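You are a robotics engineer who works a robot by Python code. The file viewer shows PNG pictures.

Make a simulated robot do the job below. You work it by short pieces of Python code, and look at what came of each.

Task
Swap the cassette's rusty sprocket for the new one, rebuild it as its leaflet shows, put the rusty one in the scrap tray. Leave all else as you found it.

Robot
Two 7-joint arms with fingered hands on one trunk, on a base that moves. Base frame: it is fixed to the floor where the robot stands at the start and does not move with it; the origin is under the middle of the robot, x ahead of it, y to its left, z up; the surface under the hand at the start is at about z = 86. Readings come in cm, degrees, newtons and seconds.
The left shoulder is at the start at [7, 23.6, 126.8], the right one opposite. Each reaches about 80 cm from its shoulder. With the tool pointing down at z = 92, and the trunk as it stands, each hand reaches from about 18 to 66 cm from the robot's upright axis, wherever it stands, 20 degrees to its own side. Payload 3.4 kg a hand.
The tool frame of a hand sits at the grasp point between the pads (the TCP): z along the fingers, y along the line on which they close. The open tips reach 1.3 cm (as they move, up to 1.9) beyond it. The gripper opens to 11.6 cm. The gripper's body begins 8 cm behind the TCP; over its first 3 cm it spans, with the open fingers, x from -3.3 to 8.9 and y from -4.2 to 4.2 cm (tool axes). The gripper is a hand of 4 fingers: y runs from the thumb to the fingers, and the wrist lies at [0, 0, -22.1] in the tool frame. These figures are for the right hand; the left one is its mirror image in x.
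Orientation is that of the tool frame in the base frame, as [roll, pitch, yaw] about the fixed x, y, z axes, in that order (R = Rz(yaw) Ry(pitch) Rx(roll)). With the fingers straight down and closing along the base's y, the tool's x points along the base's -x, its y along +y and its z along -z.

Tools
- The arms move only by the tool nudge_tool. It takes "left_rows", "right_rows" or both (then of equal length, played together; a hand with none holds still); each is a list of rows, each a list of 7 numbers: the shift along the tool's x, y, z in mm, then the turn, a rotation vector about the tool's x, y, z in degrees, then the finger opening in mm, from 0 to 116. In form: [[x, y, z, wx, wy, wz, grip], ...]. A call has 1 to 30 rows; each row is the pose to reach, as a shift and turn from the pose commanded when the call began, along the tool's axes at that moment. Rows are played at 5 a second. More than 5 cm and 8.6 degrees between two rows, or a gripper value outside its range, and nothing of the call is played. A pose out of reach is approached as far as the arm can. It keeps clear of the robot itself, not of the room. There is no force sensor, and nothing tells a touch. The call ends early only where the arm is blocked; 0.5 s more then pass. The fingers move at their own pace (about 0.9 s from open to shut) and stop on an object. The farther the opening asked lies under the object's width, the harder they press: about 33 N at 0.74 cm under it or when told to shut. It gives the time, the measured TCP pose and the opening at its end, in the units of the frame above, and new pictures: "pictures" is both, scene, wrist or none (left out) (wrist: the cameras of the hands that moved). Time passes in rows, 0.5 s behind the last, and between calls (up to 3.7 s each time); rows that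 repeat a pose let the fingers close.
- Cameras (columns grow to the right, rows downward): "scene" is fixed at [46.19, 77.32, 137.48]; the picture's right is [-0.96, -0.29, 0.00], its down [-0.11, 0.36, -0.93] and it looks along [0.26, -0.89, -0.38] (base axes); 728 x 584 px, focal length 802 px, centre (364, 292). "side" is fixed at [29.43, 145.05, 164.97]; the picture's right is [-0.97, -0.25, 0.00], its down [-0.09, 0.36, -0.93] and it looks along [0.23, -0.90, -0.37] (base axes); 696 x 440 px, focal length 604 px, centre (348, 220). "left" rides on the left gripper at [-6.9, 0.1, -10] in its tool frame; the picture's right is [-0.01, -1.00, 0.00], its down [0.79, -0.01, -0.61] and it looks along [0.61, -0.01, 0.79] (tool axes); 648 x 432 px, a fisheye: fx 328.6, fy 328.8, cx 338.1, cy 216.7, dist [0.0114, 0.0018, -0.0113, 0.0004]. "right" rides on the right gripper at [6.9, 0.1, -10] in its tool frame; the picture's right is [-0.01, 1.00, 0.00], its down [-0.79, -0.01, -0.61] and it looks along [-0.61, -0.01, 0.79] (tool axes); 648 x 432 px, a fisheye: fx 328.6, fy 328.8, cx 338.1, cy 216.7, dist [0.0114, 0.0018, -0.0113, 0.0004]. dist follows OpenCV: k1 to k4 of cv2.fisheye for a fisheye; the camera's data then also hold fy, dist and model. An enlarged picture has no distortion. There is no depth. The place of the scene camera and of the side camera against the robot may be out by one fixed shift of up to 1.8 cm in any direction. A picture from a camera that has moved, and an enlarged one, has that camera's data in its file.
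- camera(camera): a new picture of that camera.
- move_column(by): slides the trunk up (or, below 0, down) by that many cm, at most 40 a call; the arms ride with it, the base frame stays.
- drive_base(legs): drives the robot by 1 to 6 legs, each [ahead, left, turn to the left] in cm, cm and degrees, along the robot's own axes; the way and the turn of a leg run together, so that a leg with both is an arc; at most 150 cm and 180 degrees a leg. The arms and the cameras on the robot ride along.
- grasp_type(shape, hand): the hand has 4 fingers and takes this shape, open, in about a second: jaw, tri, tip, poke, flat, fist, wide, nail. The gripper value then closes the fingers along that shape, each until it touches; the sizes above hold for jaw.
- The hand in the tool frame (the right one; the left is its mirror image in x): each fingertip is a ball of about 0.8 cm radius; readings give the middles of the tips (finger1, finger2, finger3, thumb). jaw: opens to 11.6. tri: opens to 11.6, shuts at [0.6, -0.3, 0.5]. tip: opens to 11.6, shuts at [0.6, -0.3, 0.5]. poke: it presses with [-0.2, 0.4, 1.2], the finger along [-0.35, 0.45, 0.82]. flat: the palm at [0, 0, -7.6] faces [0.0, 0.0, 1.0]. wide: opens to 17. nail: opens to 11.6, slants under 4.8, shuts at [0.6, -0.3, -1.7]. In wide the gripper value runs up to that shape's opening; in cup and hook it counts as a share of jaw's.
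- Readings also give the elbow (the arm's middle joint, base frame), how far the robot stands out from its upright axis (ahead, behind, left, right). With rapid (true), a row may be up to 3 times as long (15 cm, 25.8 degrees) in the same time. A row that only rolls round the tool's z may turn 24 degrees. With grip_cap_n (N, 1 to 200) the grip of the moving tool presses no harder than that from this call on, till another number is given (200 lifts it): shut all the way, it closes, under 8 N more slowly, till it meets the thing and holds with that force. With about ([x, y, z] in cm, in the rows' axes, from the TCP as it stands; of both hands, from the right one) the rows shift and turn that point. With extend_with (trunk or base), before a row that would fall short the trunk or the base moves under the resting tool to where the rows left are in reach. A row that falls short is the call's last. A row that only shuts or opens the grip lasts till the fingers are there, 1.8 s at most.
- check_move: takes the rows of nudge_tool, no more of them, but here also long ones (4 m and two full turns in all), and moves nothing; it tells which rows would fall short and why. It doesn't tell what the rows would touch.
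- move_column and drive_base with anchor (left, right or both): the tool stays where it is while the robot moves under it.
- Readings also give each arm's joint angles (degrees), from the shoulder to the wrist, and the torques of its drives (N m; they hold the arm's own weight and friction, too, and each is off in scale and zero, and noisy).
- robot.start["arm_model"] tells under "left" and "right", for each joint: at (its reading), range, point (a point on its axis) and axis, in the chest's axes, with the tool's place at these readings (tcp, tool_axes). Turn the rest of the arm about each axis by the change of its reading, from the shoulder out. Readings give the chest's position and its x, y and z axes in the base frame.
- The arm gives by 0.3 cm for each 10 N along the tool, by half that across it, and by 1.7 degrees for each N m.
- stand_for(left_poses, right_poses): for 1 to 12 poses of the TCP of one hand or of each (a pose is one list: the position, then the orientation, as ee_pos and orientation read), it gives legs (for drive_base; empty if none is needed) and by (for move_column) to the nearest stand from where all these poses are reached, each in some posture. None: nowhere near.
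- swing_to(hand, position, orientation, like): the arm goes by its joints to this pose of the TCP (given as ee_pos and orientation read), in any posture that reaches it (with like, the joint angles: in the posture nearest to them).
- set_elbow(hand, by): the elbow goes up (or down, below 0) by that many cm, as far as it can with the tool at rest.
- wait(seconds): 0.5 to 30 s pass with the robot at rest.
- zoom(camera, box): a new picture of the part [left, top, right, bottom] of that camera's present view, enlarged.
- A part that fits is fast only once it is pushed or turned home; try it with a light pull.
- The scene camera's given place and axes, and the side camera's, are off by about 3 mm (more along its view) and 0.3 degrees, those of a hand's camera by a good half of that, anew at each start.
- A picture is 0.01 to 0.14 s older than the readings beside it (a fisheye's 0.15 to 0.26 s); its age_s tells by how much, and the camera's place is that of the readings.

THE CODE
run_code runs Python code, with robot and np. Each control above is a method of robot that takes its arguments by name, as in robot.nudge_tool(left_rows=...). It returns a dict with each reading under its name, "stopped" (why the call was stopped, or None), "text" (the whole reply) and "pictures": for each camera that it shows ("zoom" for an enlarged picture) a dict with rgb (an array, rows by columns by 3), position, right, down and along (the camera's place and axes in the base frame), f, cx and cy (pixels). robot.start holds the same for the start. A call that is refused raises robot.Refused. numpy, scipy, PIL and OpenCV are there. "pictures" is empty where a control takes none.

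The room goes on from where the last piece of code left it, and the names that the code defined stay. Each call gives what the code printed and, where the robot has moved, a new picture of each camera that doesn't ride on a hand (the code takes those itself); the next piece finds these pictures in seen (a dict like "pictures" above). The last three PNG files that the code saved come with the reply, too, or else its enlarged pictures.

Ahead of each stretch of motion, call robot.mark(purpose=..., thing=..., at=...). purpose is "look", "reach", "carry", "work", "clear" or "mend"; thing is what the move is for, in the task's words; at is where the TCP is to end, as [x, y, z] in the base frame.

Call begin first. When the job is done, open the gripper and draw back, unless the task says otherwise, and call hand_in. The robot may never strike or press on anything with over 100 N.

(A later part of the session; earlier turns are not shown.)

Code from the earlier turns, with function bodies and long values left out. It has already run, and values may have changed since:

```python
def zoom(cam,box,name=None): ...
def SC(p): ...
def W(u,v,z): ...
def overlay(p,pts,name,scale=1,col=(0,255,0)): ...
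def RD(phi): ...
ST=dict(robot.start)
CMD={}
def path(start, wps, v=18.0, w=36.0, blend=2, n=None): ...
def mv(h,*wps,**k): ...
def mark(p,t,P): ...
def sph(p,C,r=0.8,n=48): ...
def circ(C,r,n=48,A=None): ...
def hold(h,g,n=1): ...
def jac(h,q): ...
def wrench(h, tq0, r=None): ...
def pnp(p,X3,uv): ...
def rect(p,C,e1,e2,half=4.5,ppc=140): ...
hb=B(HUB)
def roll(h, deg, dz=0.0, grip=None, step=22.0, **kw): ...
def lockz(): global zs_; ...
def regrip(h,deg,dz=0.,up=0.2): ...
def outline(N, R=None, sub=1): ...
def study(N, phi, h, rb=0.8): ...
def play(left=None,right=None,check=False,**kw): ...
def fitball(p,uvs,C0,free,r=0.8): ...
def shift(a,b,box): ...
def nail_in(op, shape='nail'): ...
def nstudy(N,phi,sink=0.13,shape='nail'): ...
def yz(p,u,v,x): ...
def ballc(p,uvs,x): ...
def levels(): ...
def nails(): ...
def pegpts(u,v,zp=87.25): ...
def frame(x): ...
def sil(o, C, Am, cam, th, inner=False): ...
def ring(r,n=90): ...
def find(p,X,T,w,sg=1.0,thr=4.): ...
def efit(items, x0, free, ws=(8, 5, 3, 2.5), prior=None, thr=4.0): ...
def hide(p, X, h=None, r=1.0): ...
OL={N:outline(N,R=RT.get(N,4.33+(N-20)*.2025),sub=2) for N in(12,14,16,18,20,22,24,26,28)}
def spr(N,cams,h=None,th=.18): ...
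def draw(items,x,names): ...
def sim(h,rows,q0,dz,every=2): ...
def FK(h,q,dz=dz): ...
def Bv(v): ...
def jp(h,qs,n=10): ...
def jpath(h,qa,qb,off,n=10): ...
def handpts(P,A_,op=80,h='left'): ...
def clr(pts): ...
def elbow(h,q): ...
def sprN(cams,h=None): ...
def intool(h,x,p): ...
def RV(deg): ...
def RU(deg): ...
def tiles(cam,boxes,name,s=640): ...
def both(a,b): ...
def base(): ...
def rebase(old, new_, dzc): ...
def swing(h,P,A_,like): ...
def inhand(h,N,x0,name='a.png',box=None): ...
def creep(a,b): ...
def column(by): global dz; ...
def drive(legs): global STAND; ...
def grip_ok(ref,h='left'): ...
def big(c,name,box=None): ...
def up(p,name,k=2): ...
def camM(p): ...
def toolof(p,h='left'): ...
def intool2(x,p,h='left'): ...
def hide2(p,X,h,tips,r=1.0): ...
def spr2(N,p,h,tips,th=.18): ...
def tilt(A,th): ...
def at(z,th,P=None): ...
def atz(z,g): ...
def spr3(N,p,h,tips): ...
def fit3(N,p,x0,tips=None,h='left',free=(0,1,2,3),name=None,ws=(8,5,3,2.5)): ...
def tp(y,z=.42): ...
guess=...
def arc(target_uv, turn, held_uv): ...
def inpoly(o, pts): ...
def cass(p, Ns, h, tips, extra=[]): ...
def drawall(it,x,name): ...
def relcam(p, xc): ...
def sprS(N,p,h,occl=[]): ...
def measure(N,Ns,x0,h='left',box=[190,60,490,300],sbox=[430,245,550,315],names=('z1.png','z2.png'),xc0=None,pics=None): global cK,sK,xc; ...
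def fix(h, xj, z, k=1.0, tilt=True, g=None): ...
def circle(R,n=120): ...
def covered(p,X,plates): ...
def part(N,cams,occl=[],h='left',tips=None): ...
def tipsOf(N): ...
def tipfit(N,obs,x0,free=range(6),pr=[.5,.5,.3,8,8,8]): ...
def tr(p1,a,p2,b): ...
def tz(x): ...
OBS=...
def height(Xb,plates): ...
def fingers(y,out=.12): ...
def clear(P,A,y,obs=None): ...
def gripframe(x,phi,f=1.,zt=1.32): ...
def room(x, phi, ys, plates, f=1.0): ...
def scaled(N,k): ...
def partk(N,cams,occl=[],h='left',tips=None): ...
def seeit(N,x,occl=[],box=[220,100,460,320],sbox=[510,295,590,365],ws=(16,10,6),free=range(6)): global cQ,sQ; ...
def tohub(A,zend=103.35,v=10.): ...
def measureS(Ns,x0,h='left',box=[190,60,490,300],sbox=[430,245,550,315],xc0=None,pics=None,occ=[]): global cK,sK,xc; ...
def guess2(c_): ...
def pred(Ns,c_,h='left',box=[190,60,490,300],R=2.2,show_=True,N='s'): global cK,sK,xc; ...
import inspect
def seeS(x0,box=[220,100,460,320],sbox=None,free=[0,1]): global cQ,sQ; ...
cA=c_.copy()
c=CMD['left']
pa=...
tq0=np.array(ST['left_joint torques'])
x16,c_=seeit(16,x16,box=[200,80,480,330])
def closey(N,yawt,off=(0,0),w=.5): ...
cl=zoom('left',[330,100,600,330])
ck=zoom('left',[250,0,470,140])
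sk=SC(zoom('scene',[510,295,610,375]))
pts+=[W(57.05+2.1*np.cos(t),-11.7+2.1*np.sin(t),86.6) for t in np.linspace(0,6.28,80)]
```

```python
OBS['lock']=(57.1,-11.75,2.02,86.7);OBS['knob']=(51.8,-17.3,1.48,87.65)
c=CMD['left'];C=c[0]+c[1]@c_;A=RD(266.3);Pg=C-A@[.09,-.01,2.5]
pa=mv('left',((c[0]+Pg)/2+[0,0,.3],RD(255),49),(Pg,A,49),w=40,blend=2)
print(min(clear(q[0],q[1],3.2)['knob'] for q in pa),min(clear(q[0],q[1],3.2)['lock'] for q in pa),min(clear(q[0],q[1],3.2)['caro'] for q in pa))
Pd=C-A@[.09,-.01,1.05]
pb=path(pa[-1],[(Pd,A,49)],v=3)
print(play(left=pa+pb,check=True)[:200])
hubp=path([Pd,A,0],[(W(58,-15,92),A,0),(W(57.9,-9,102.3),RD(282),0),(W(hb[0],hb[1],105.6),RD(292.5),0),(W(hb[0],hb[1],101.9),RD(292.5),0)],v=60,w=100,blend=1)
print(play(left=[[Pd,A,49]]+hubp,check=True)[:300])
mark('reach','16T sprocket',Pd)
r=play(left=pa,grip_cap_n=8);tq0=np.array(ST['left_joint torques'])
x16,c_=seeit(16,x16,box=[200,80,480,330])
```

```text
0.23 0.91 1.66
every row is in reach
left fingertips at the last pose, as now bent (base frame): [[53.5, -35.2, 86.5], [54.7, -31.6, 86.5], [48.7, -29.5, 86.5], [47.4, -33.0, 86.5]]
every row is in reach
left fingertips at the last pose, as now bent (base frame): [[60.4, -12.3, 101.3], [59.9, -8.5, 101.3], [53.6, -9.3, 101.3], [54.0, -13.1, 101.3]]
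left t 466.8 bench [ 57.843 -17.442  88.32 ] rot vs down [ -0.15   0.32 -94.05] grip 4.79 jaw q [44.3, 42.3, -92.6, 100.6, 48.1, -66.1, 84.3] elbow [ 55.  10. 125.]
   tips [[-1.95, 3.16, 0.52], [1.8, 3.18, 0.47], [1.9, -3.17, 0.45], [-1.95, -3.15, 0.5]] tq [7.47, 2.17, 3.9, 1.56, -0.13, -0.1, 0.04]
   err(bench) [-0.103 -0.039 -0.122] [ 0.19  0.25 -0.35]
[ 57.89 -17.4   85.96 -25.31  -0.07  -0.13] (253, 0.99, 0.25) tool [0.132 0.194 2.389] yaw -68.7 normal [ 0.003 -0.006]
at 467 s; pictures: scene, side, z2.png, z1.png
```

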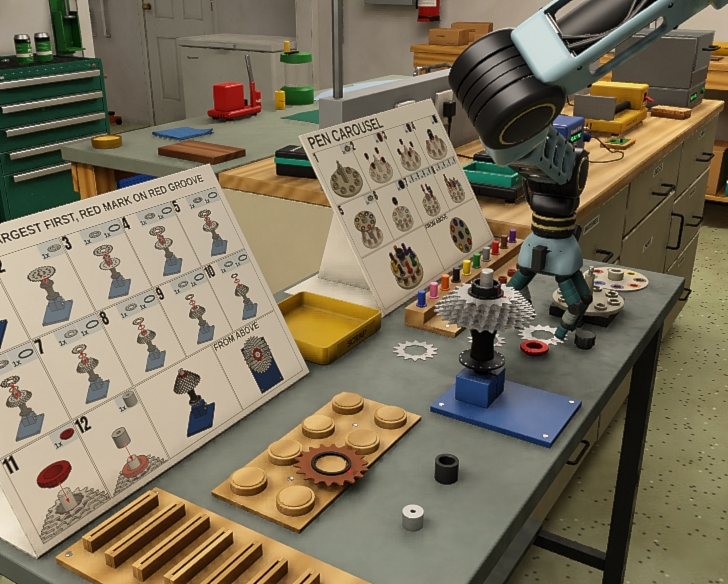

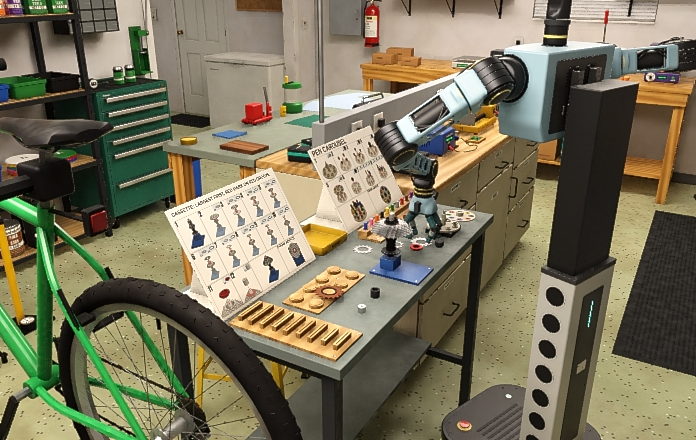

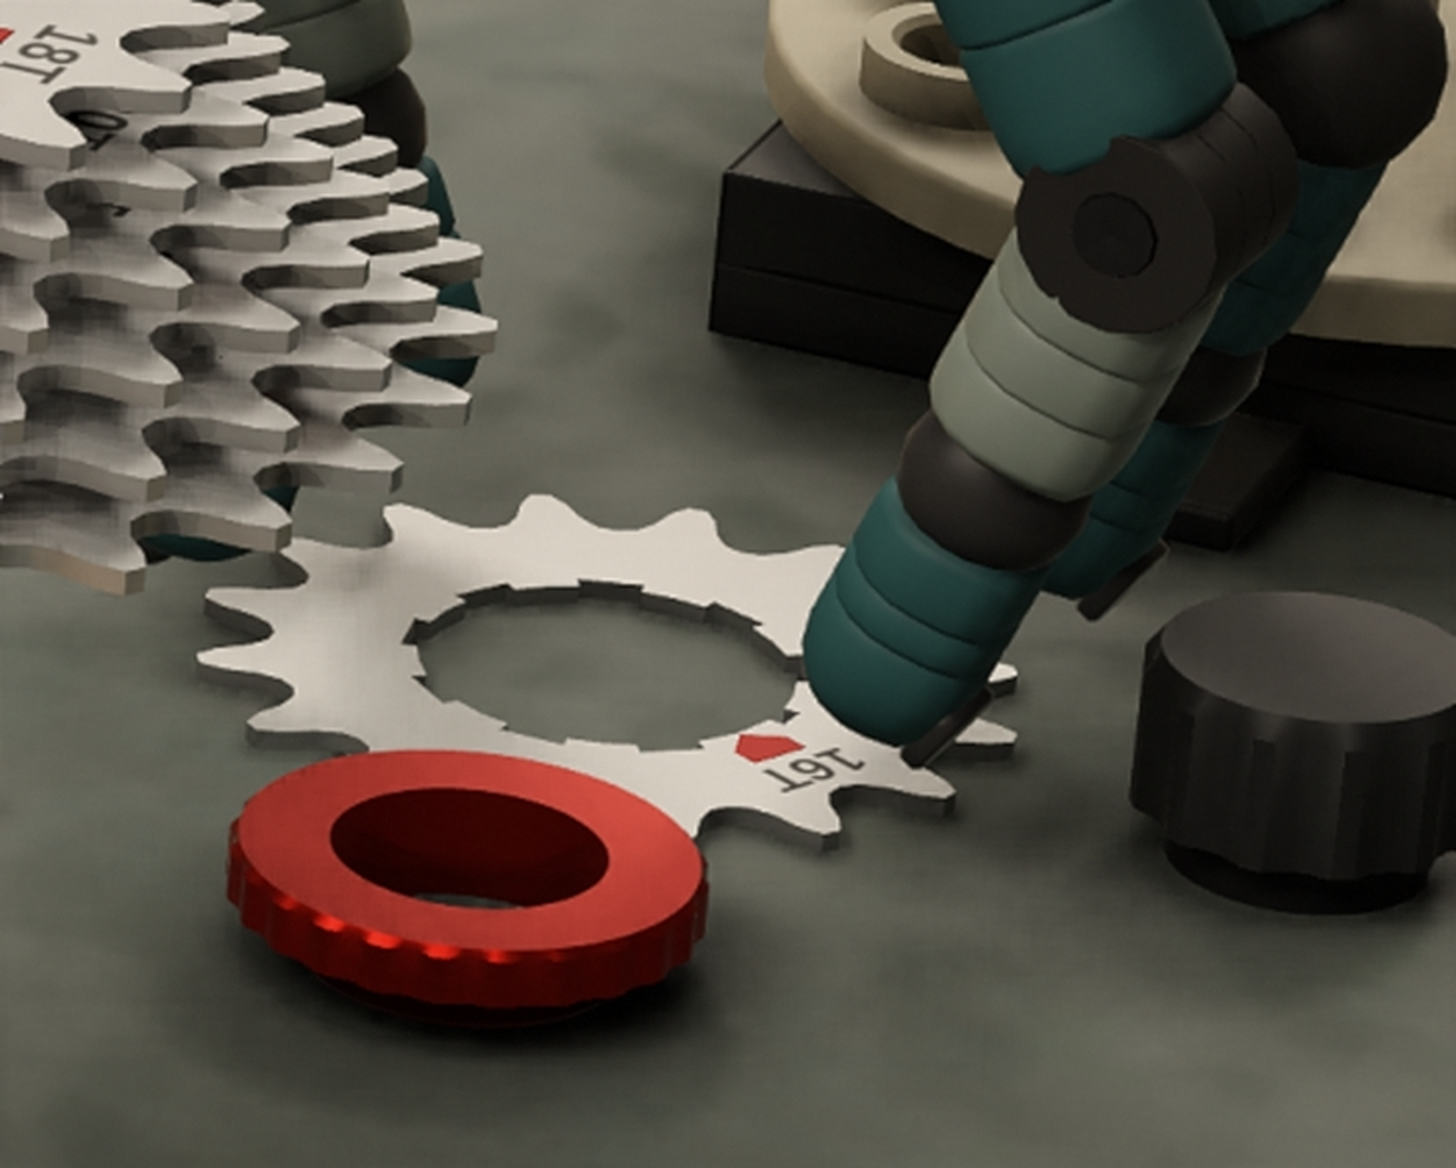

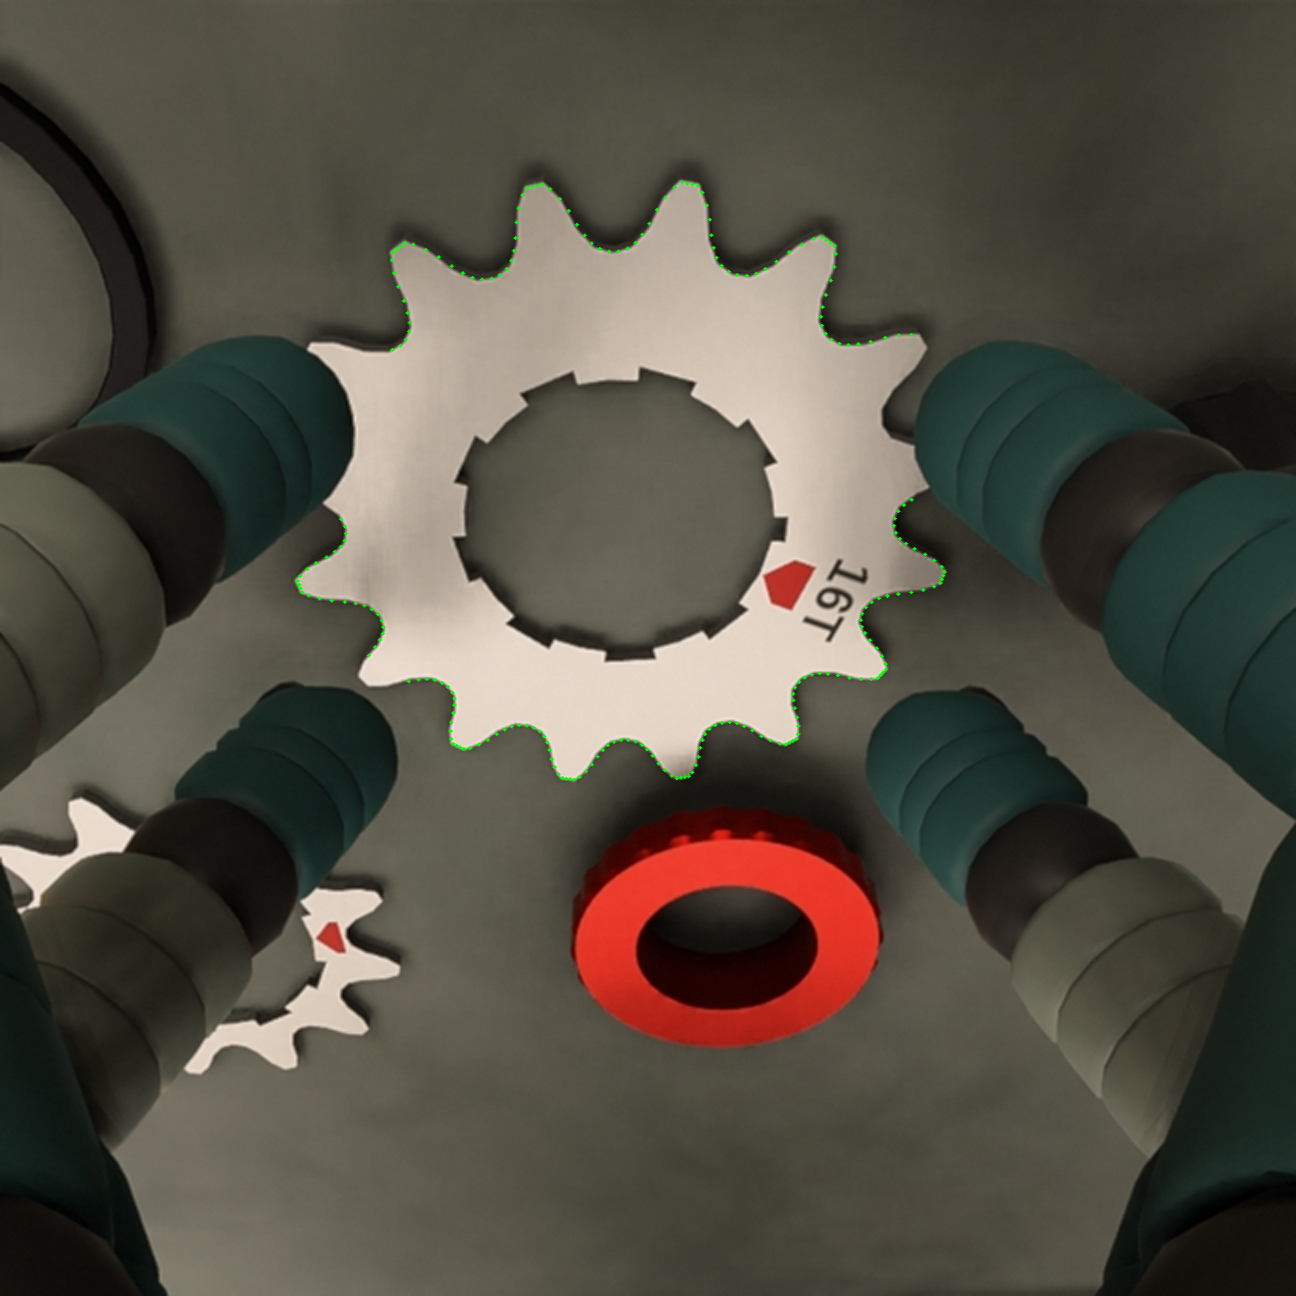

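```python
c=CMD['left'];A=RD(267.4);Pg=c[0]+c[1]@(c_-[.09,-.01,1.08])
pa=mv('left',(Pg+[0,0,.85],A,51,2.5),(Pg,A,51,2),blend=2)
r=play(left=pa,grip_cap_n=8);print(wrench('left',tq0))
x16,c_=seeit(16,x16,box=[200,80,480,330])
```

```text
left t 468.3 bench [ 58.143 -17.514  87.32 ] rot vs down [ -0.     0.   -92.75] grip 5.01 jaw q [43.3, 41.4, -92.4, 98.1, 47.4, -64.5, 84.6] elbow [ 55.   9. 124.]
   tips [[-1.91, 3.33, 0.48], [1.92, 3.29, 0.5], [1.9, -3.24, 0.52], [-1.89, -3.28, 0.54]] tq [5.34, 2.46, 1.87, 0.86, 0.01, -0.1, 0.01]
   err(bench) [-0.008 -0.14   0.187] [ 0.    0.   -0.15]
[-1.12 -0.15 -6.38 -0.02 -0.07 -0.03]
[ 58.12 -17.13  85.86 -26.23  -0.07  -0.11] (237, 0.98, 0.25) tool [ 0.116 -0.129  1.349] yaw -66.6 normal [-0.    -0.001]
at 468 s; pictures: scene, side, z2.png, z1.png
```

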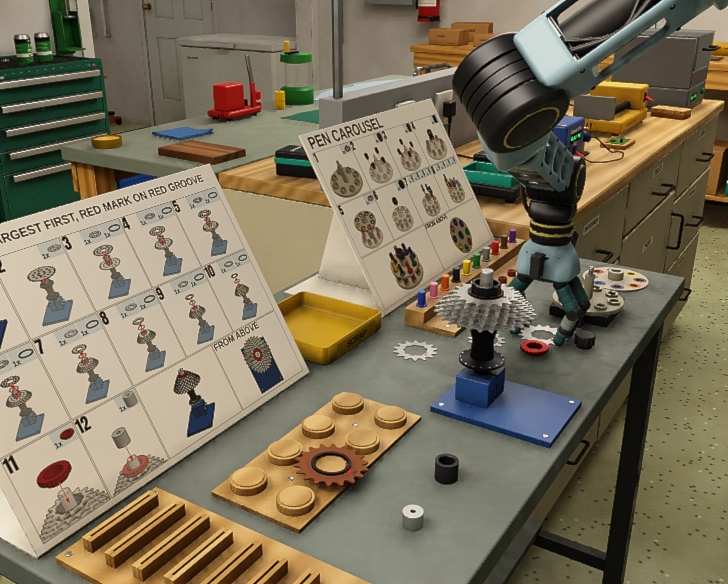

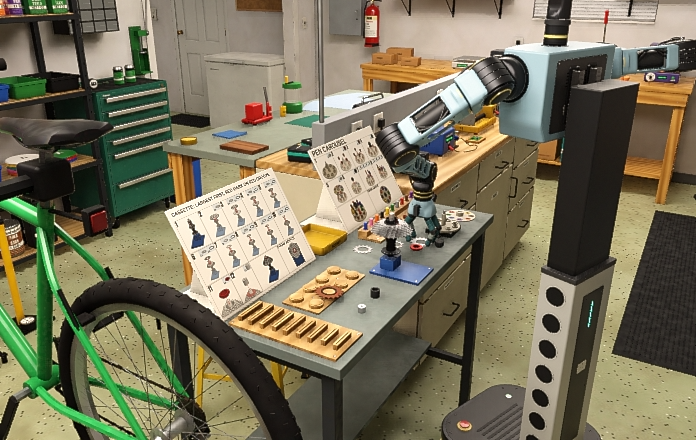

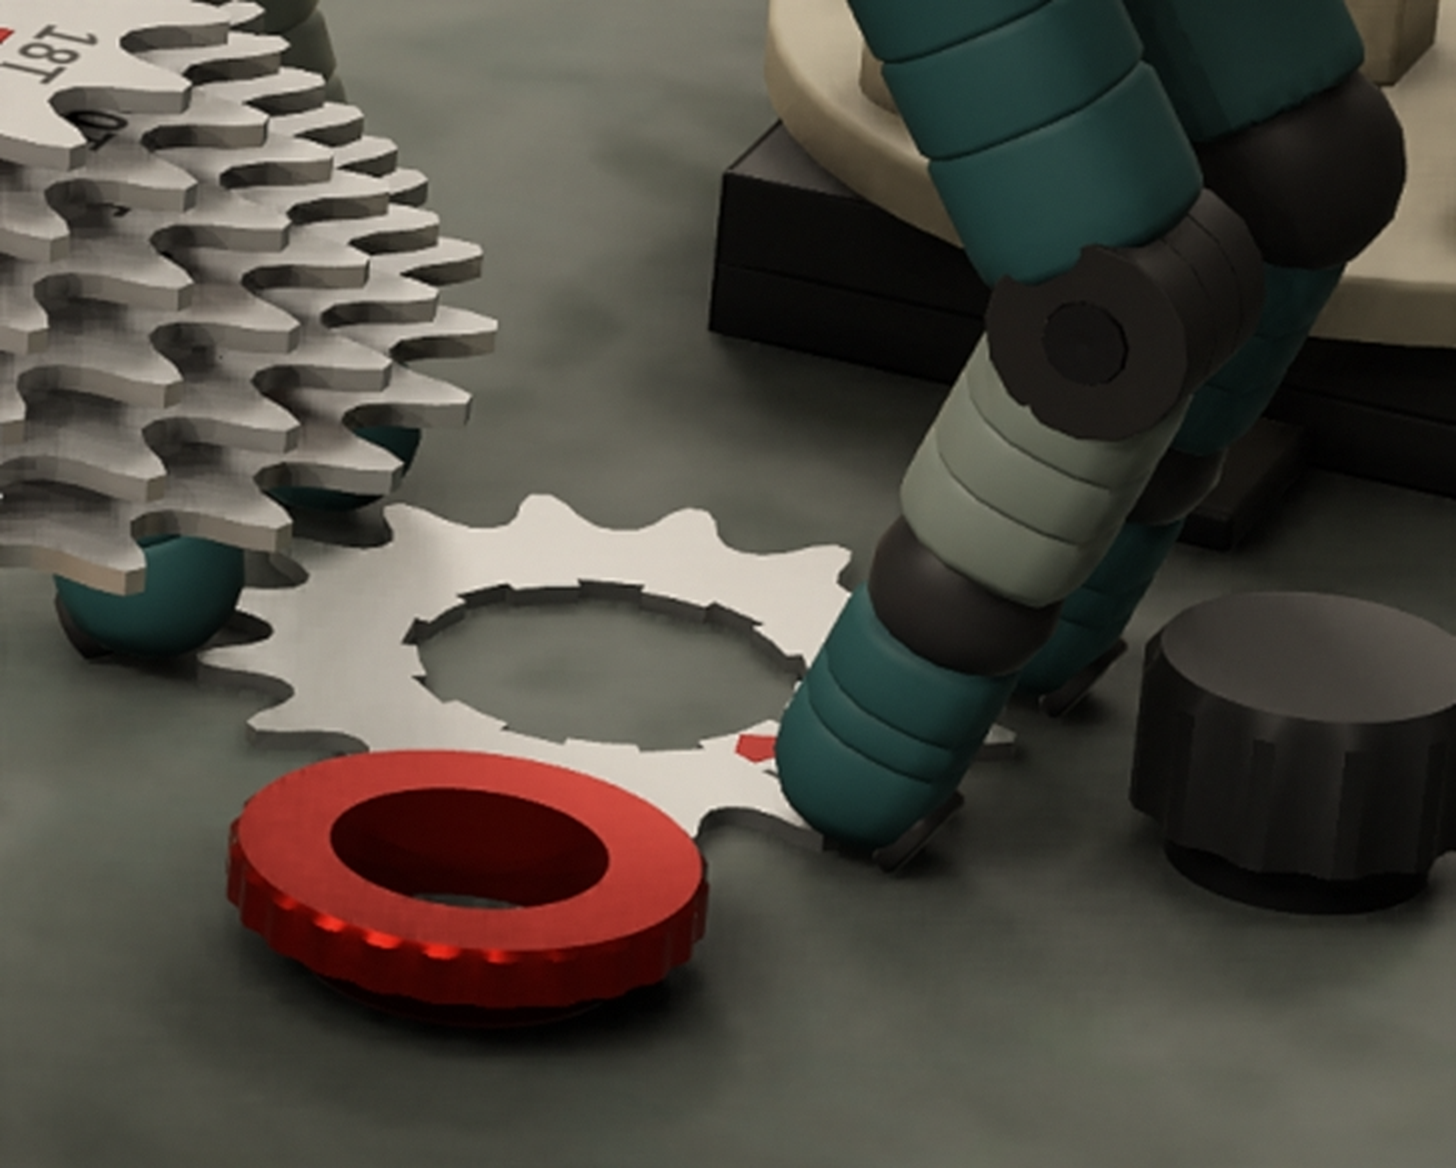

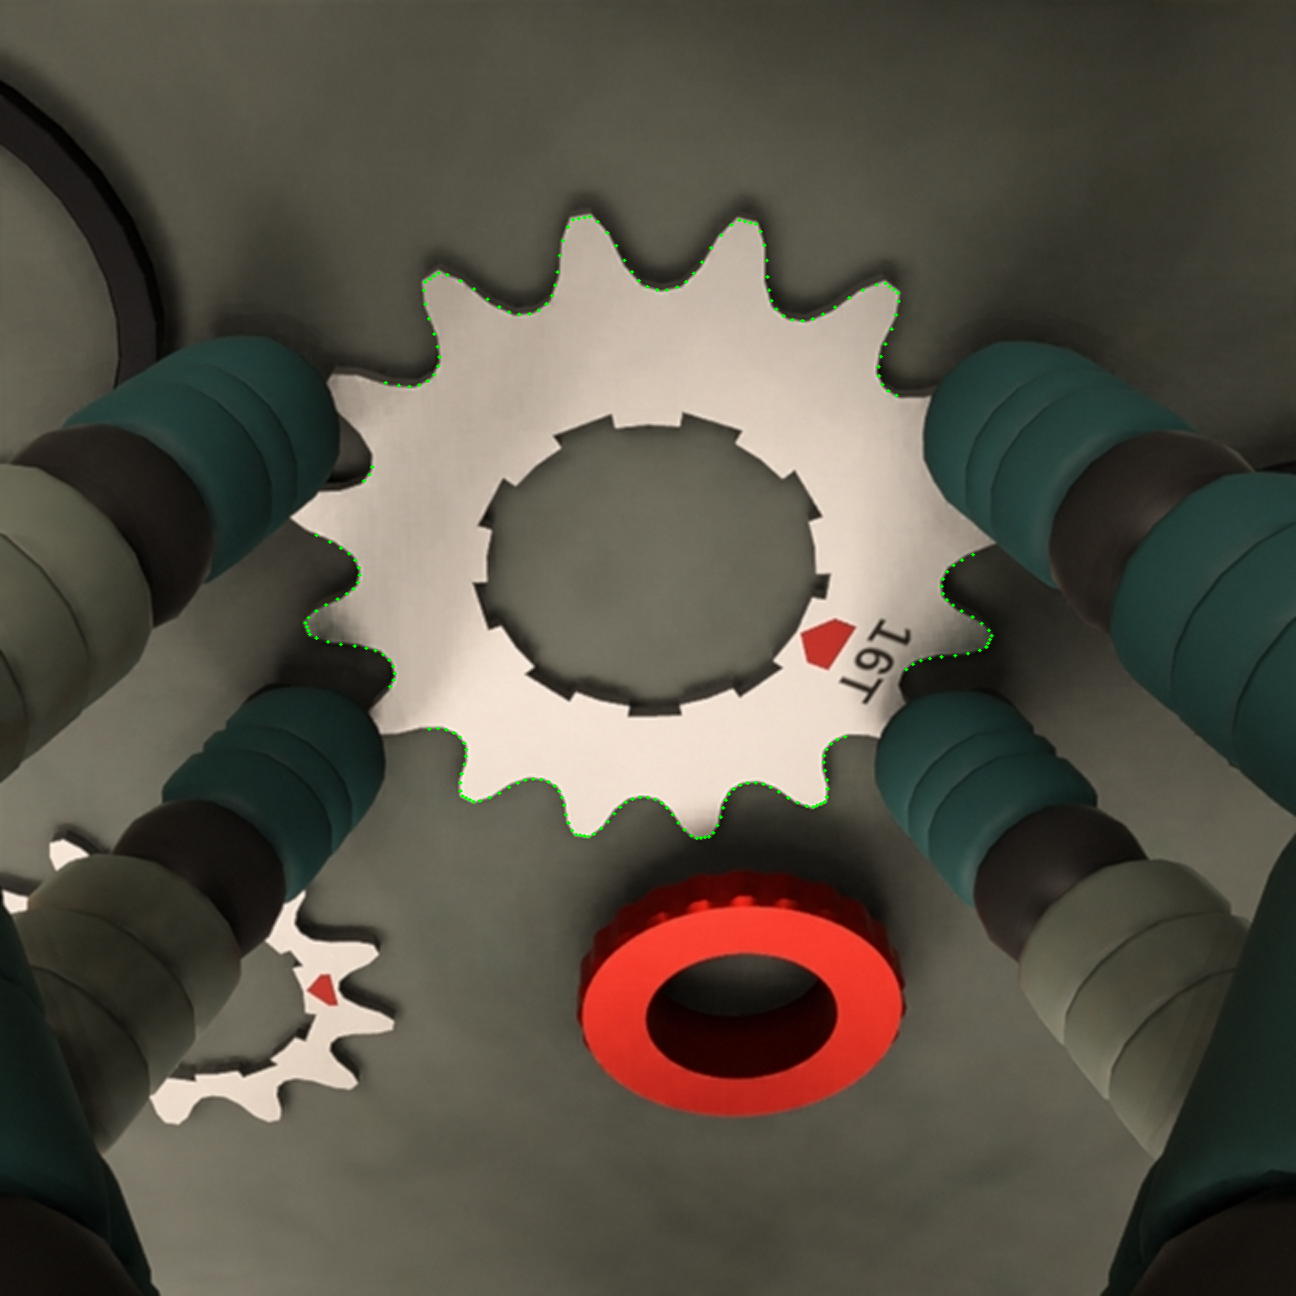

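```python
c=CMD['left'];P=c[0]+c[1]@[0,-.06,0];A=RD(267)
r=play(left=[[P,A,g] for g in (47,43,39,0,0)],grip_cap_n=8)
mark('carry','16T sprocket',W(hb[0],hb[1],102.1))
pa=mv('left',(P+[0,0,.7],None,0,1.5),(P+[0,0,2.2],None,0,3),blend=2)
if min(abs(t[1]) for t in ST['left_fingertips'])>2.75:
    r=play(left=pa,grip_cap_n=8);tq0=np.array(ST['left_joint torques'])
x16,c_=seeit(16,guess([.09,-.01,1.35],-67),box=[200,80,480,330])
```

```text
left t 469.4 bench [ 58.106 -17.493  87.29 ] rot vs down [  0.08  -0.08 -93.25] grip 4.48 jaw q [43.3, 41.4, -92.5, 98.1, 47.3, -64.5, 84.4] elbow [ 55.   9. 124.]
   tips [[-1.85, 3.03, 0.43], [1.77, 2.86, 0.4], [1.9, -3.03, 0.42], [-1.97, -2.93, 0.32]] tq [5.64, 2.37, 2.67, 0.47, -0.11, 0.01, -0.06]
   err(bench) [ 0.015 -0.122  0.157] [-0.03 -0.09 -0.25]
left t 471.1 bench [ 57.895 -17.407  89.22 ] rot vs down [ -0.16   0.   -93.25] grip 4.41 jaw q [44.3, 43.2, -91.6, 102.2, 48.0, -67.1, 85.0] elbow [ 55.  10. 125.]
   tips [[-1.85, 3.03, 0.43], [1.77, 2.86, 0.4], [1.9, -3.03, 0.42], [-1.9, -2.93, 0.42]] tq [8.64, 2.21, 4.57, 1.65, 0.04, -0.18, 0.0]
   err(bench) [-0.196 -0.035 -0.113] [-0.06  0.13 -0.25]
[ 58.1  -17.3   87.96 -27.4    0.3   -0.06] (193, 0.96, 0.26) tool [0.076 0.034 1.351] yaw -65.9 normal [-0.005  0.001]
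at 471 s; pictures: scene, side, z2.png, z1.png
```

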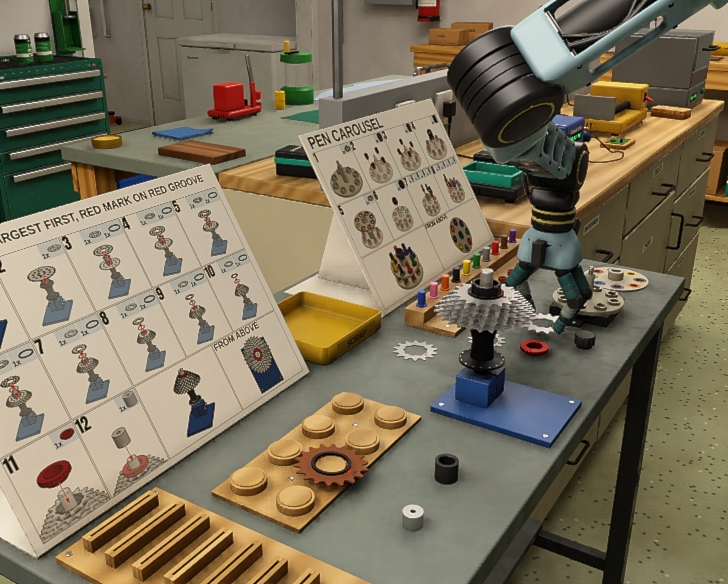

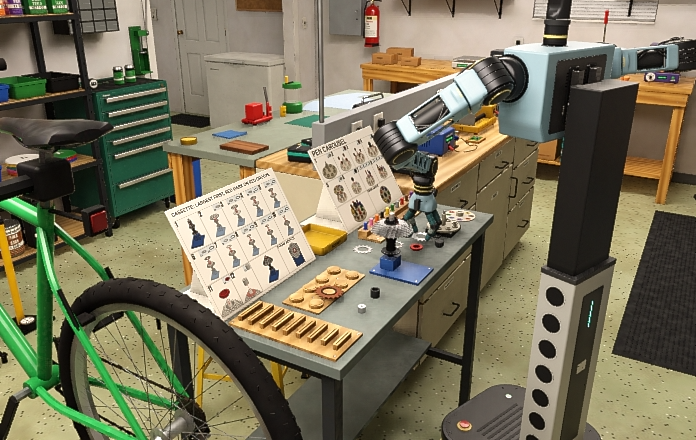

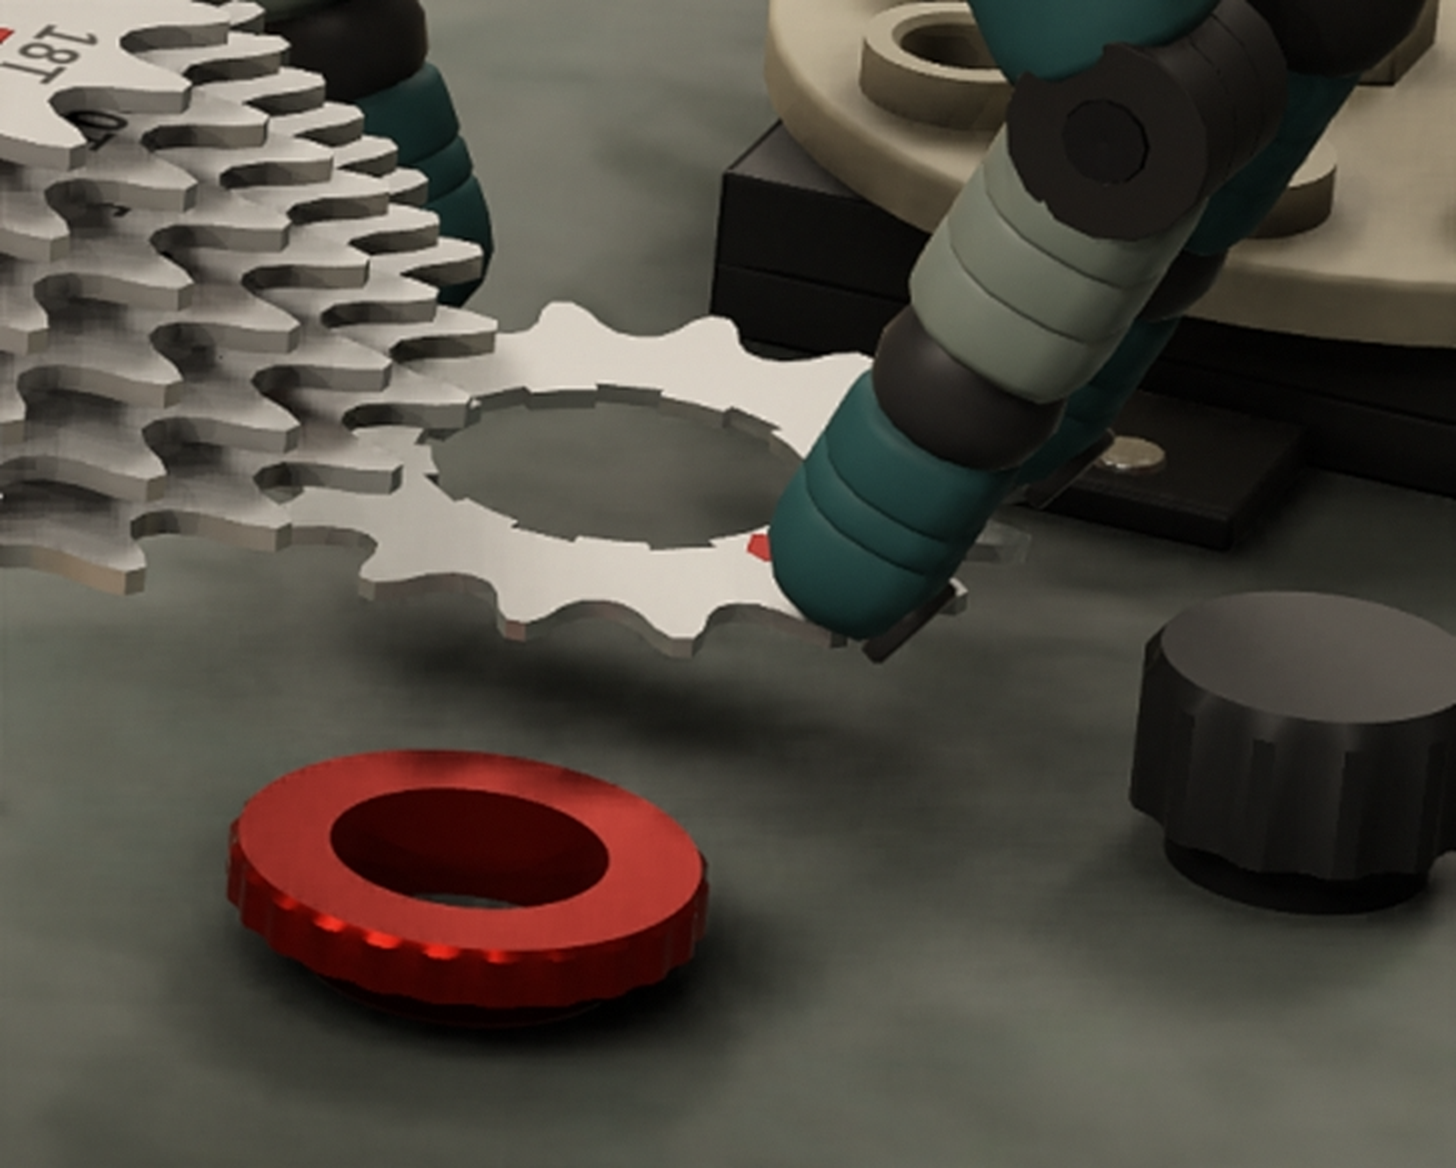

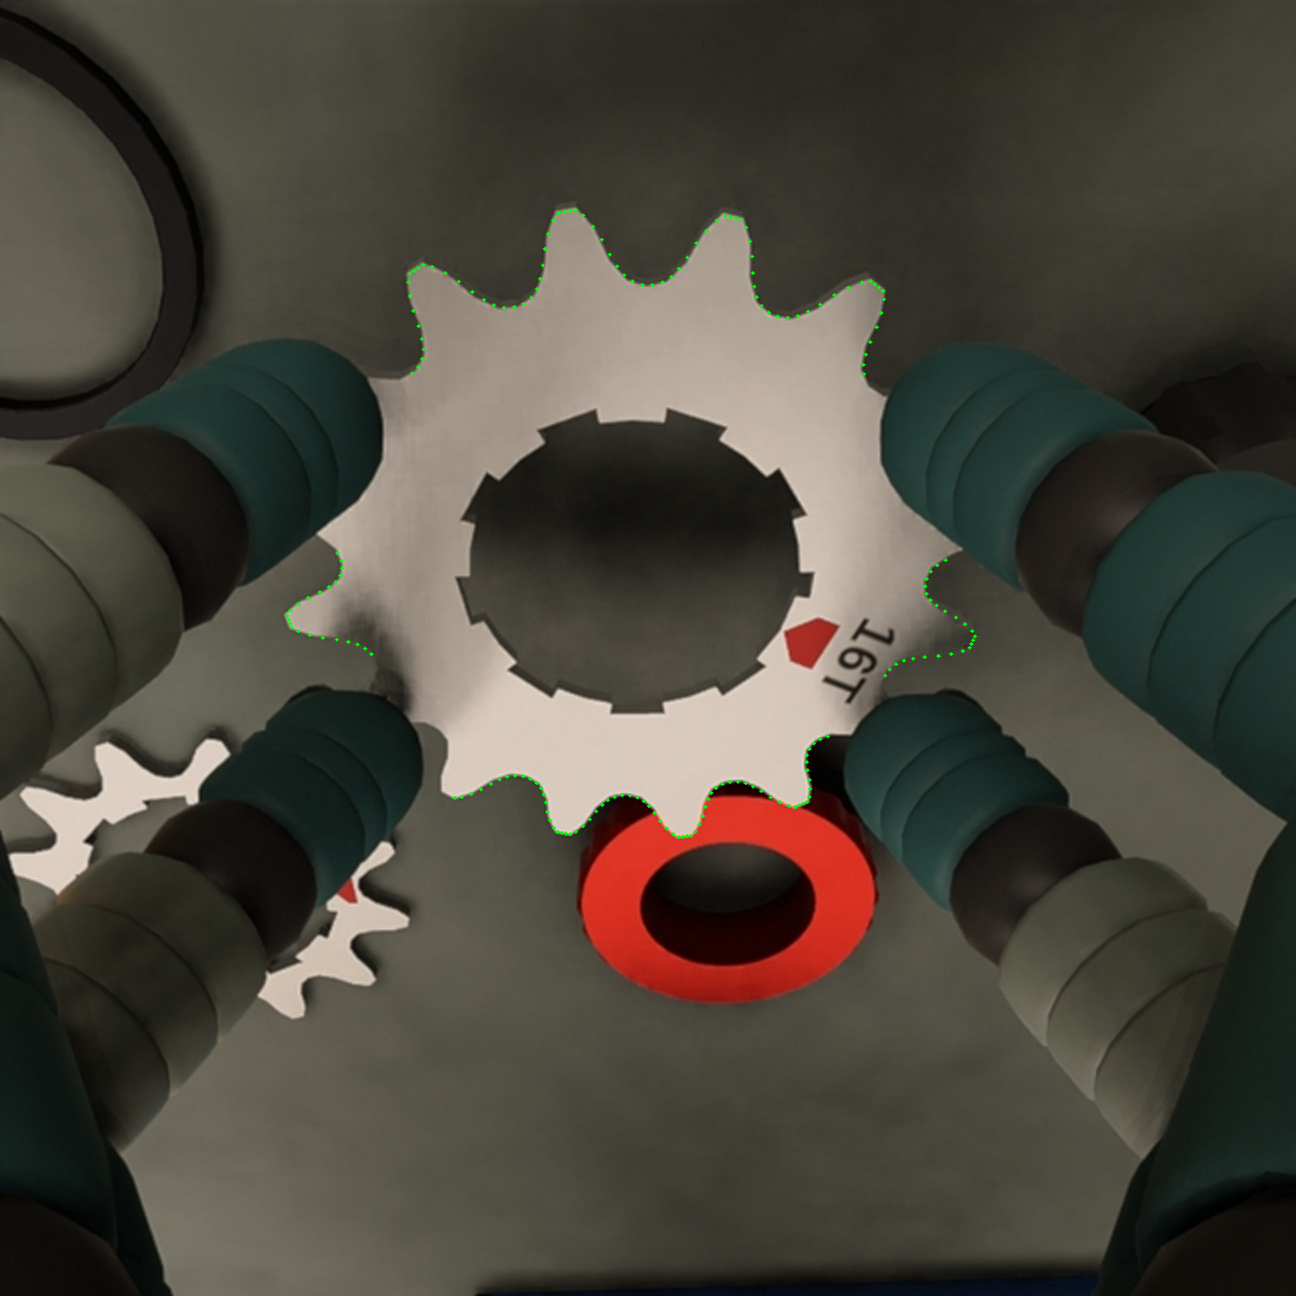

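```python
c16=c_.copy();A=RD(294.2)
pa=tohub(A,zend=103.6)
print(len(pa),play(left=pa,check=True)[:60],[clear(q[0],q[1],3.0)['cass'] for q in pa])
r=play(left=pa,grip_cap_n=8);tq0=np.array(ST['left_joint torques'])
Ns=[18,20,22,24,26,28]
xj=measure(16,Ns,guess(c16,-65.9),xc0=[hb[0],hb[1],99.88,0,0,0])
```

```text
22 every row is in reach
left fingertips at the last pose, as n [14.1, 13.72, 13.2, 12.33, 10.96, 9.64, 8.35, 7.06, 5.82, 4.46, 3.12, 2.34, 2.62, 3.2, 3.38, 3.35, 3.33, 3.2, 2.77, 2.07, 1.5, 1.3]
left t 476.1 bench [ 57.809   4.876 103.54 ] rot vs down [ -0.09   0.06 -65.95] grip 0.0 jaw q [45.3, 100.8, -83.2, 134.4, 67.6, -58.4, 84.4] elbow [ 43.  26. 142.]
   tips [[-1.89, 0.53, 0.48], [1.91, 0.56, 0.49], [1.87, -0.49, 0.44], [-1.89, -0.61, 0.36]] tq [2.36, 6.3, 3.43, -0.46, -0.17, -0.01, 0.05]
   err(bench) [-0.003  0.01  -0.06 ] [-0.01  0.1  -0.15]
held raw [ 57.466   5.519 101.077   2.47    0.      0.   ] (20, 0.8, 0.58) tool [ 0.714 -0.073  2.427]
cassette [57.941  4.936 99.947  0.111  0.     0.   ] (890, 0.88, 0.4)
hand only: du dv -0.475 0.583 z 101.009 yaw 2.36
joint:     du dv -0.513 0.683 z 100.982 yaw 0.80 (125, 0.81, 0.51)
joint 6:   du dv -0.526 0.668 z 100.990 yaw 0.83 tilt 0.07 -0.19 (135, 0.75, 0.51)
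at 476 s; pictures: scene, side, z1.png, z2.png
```

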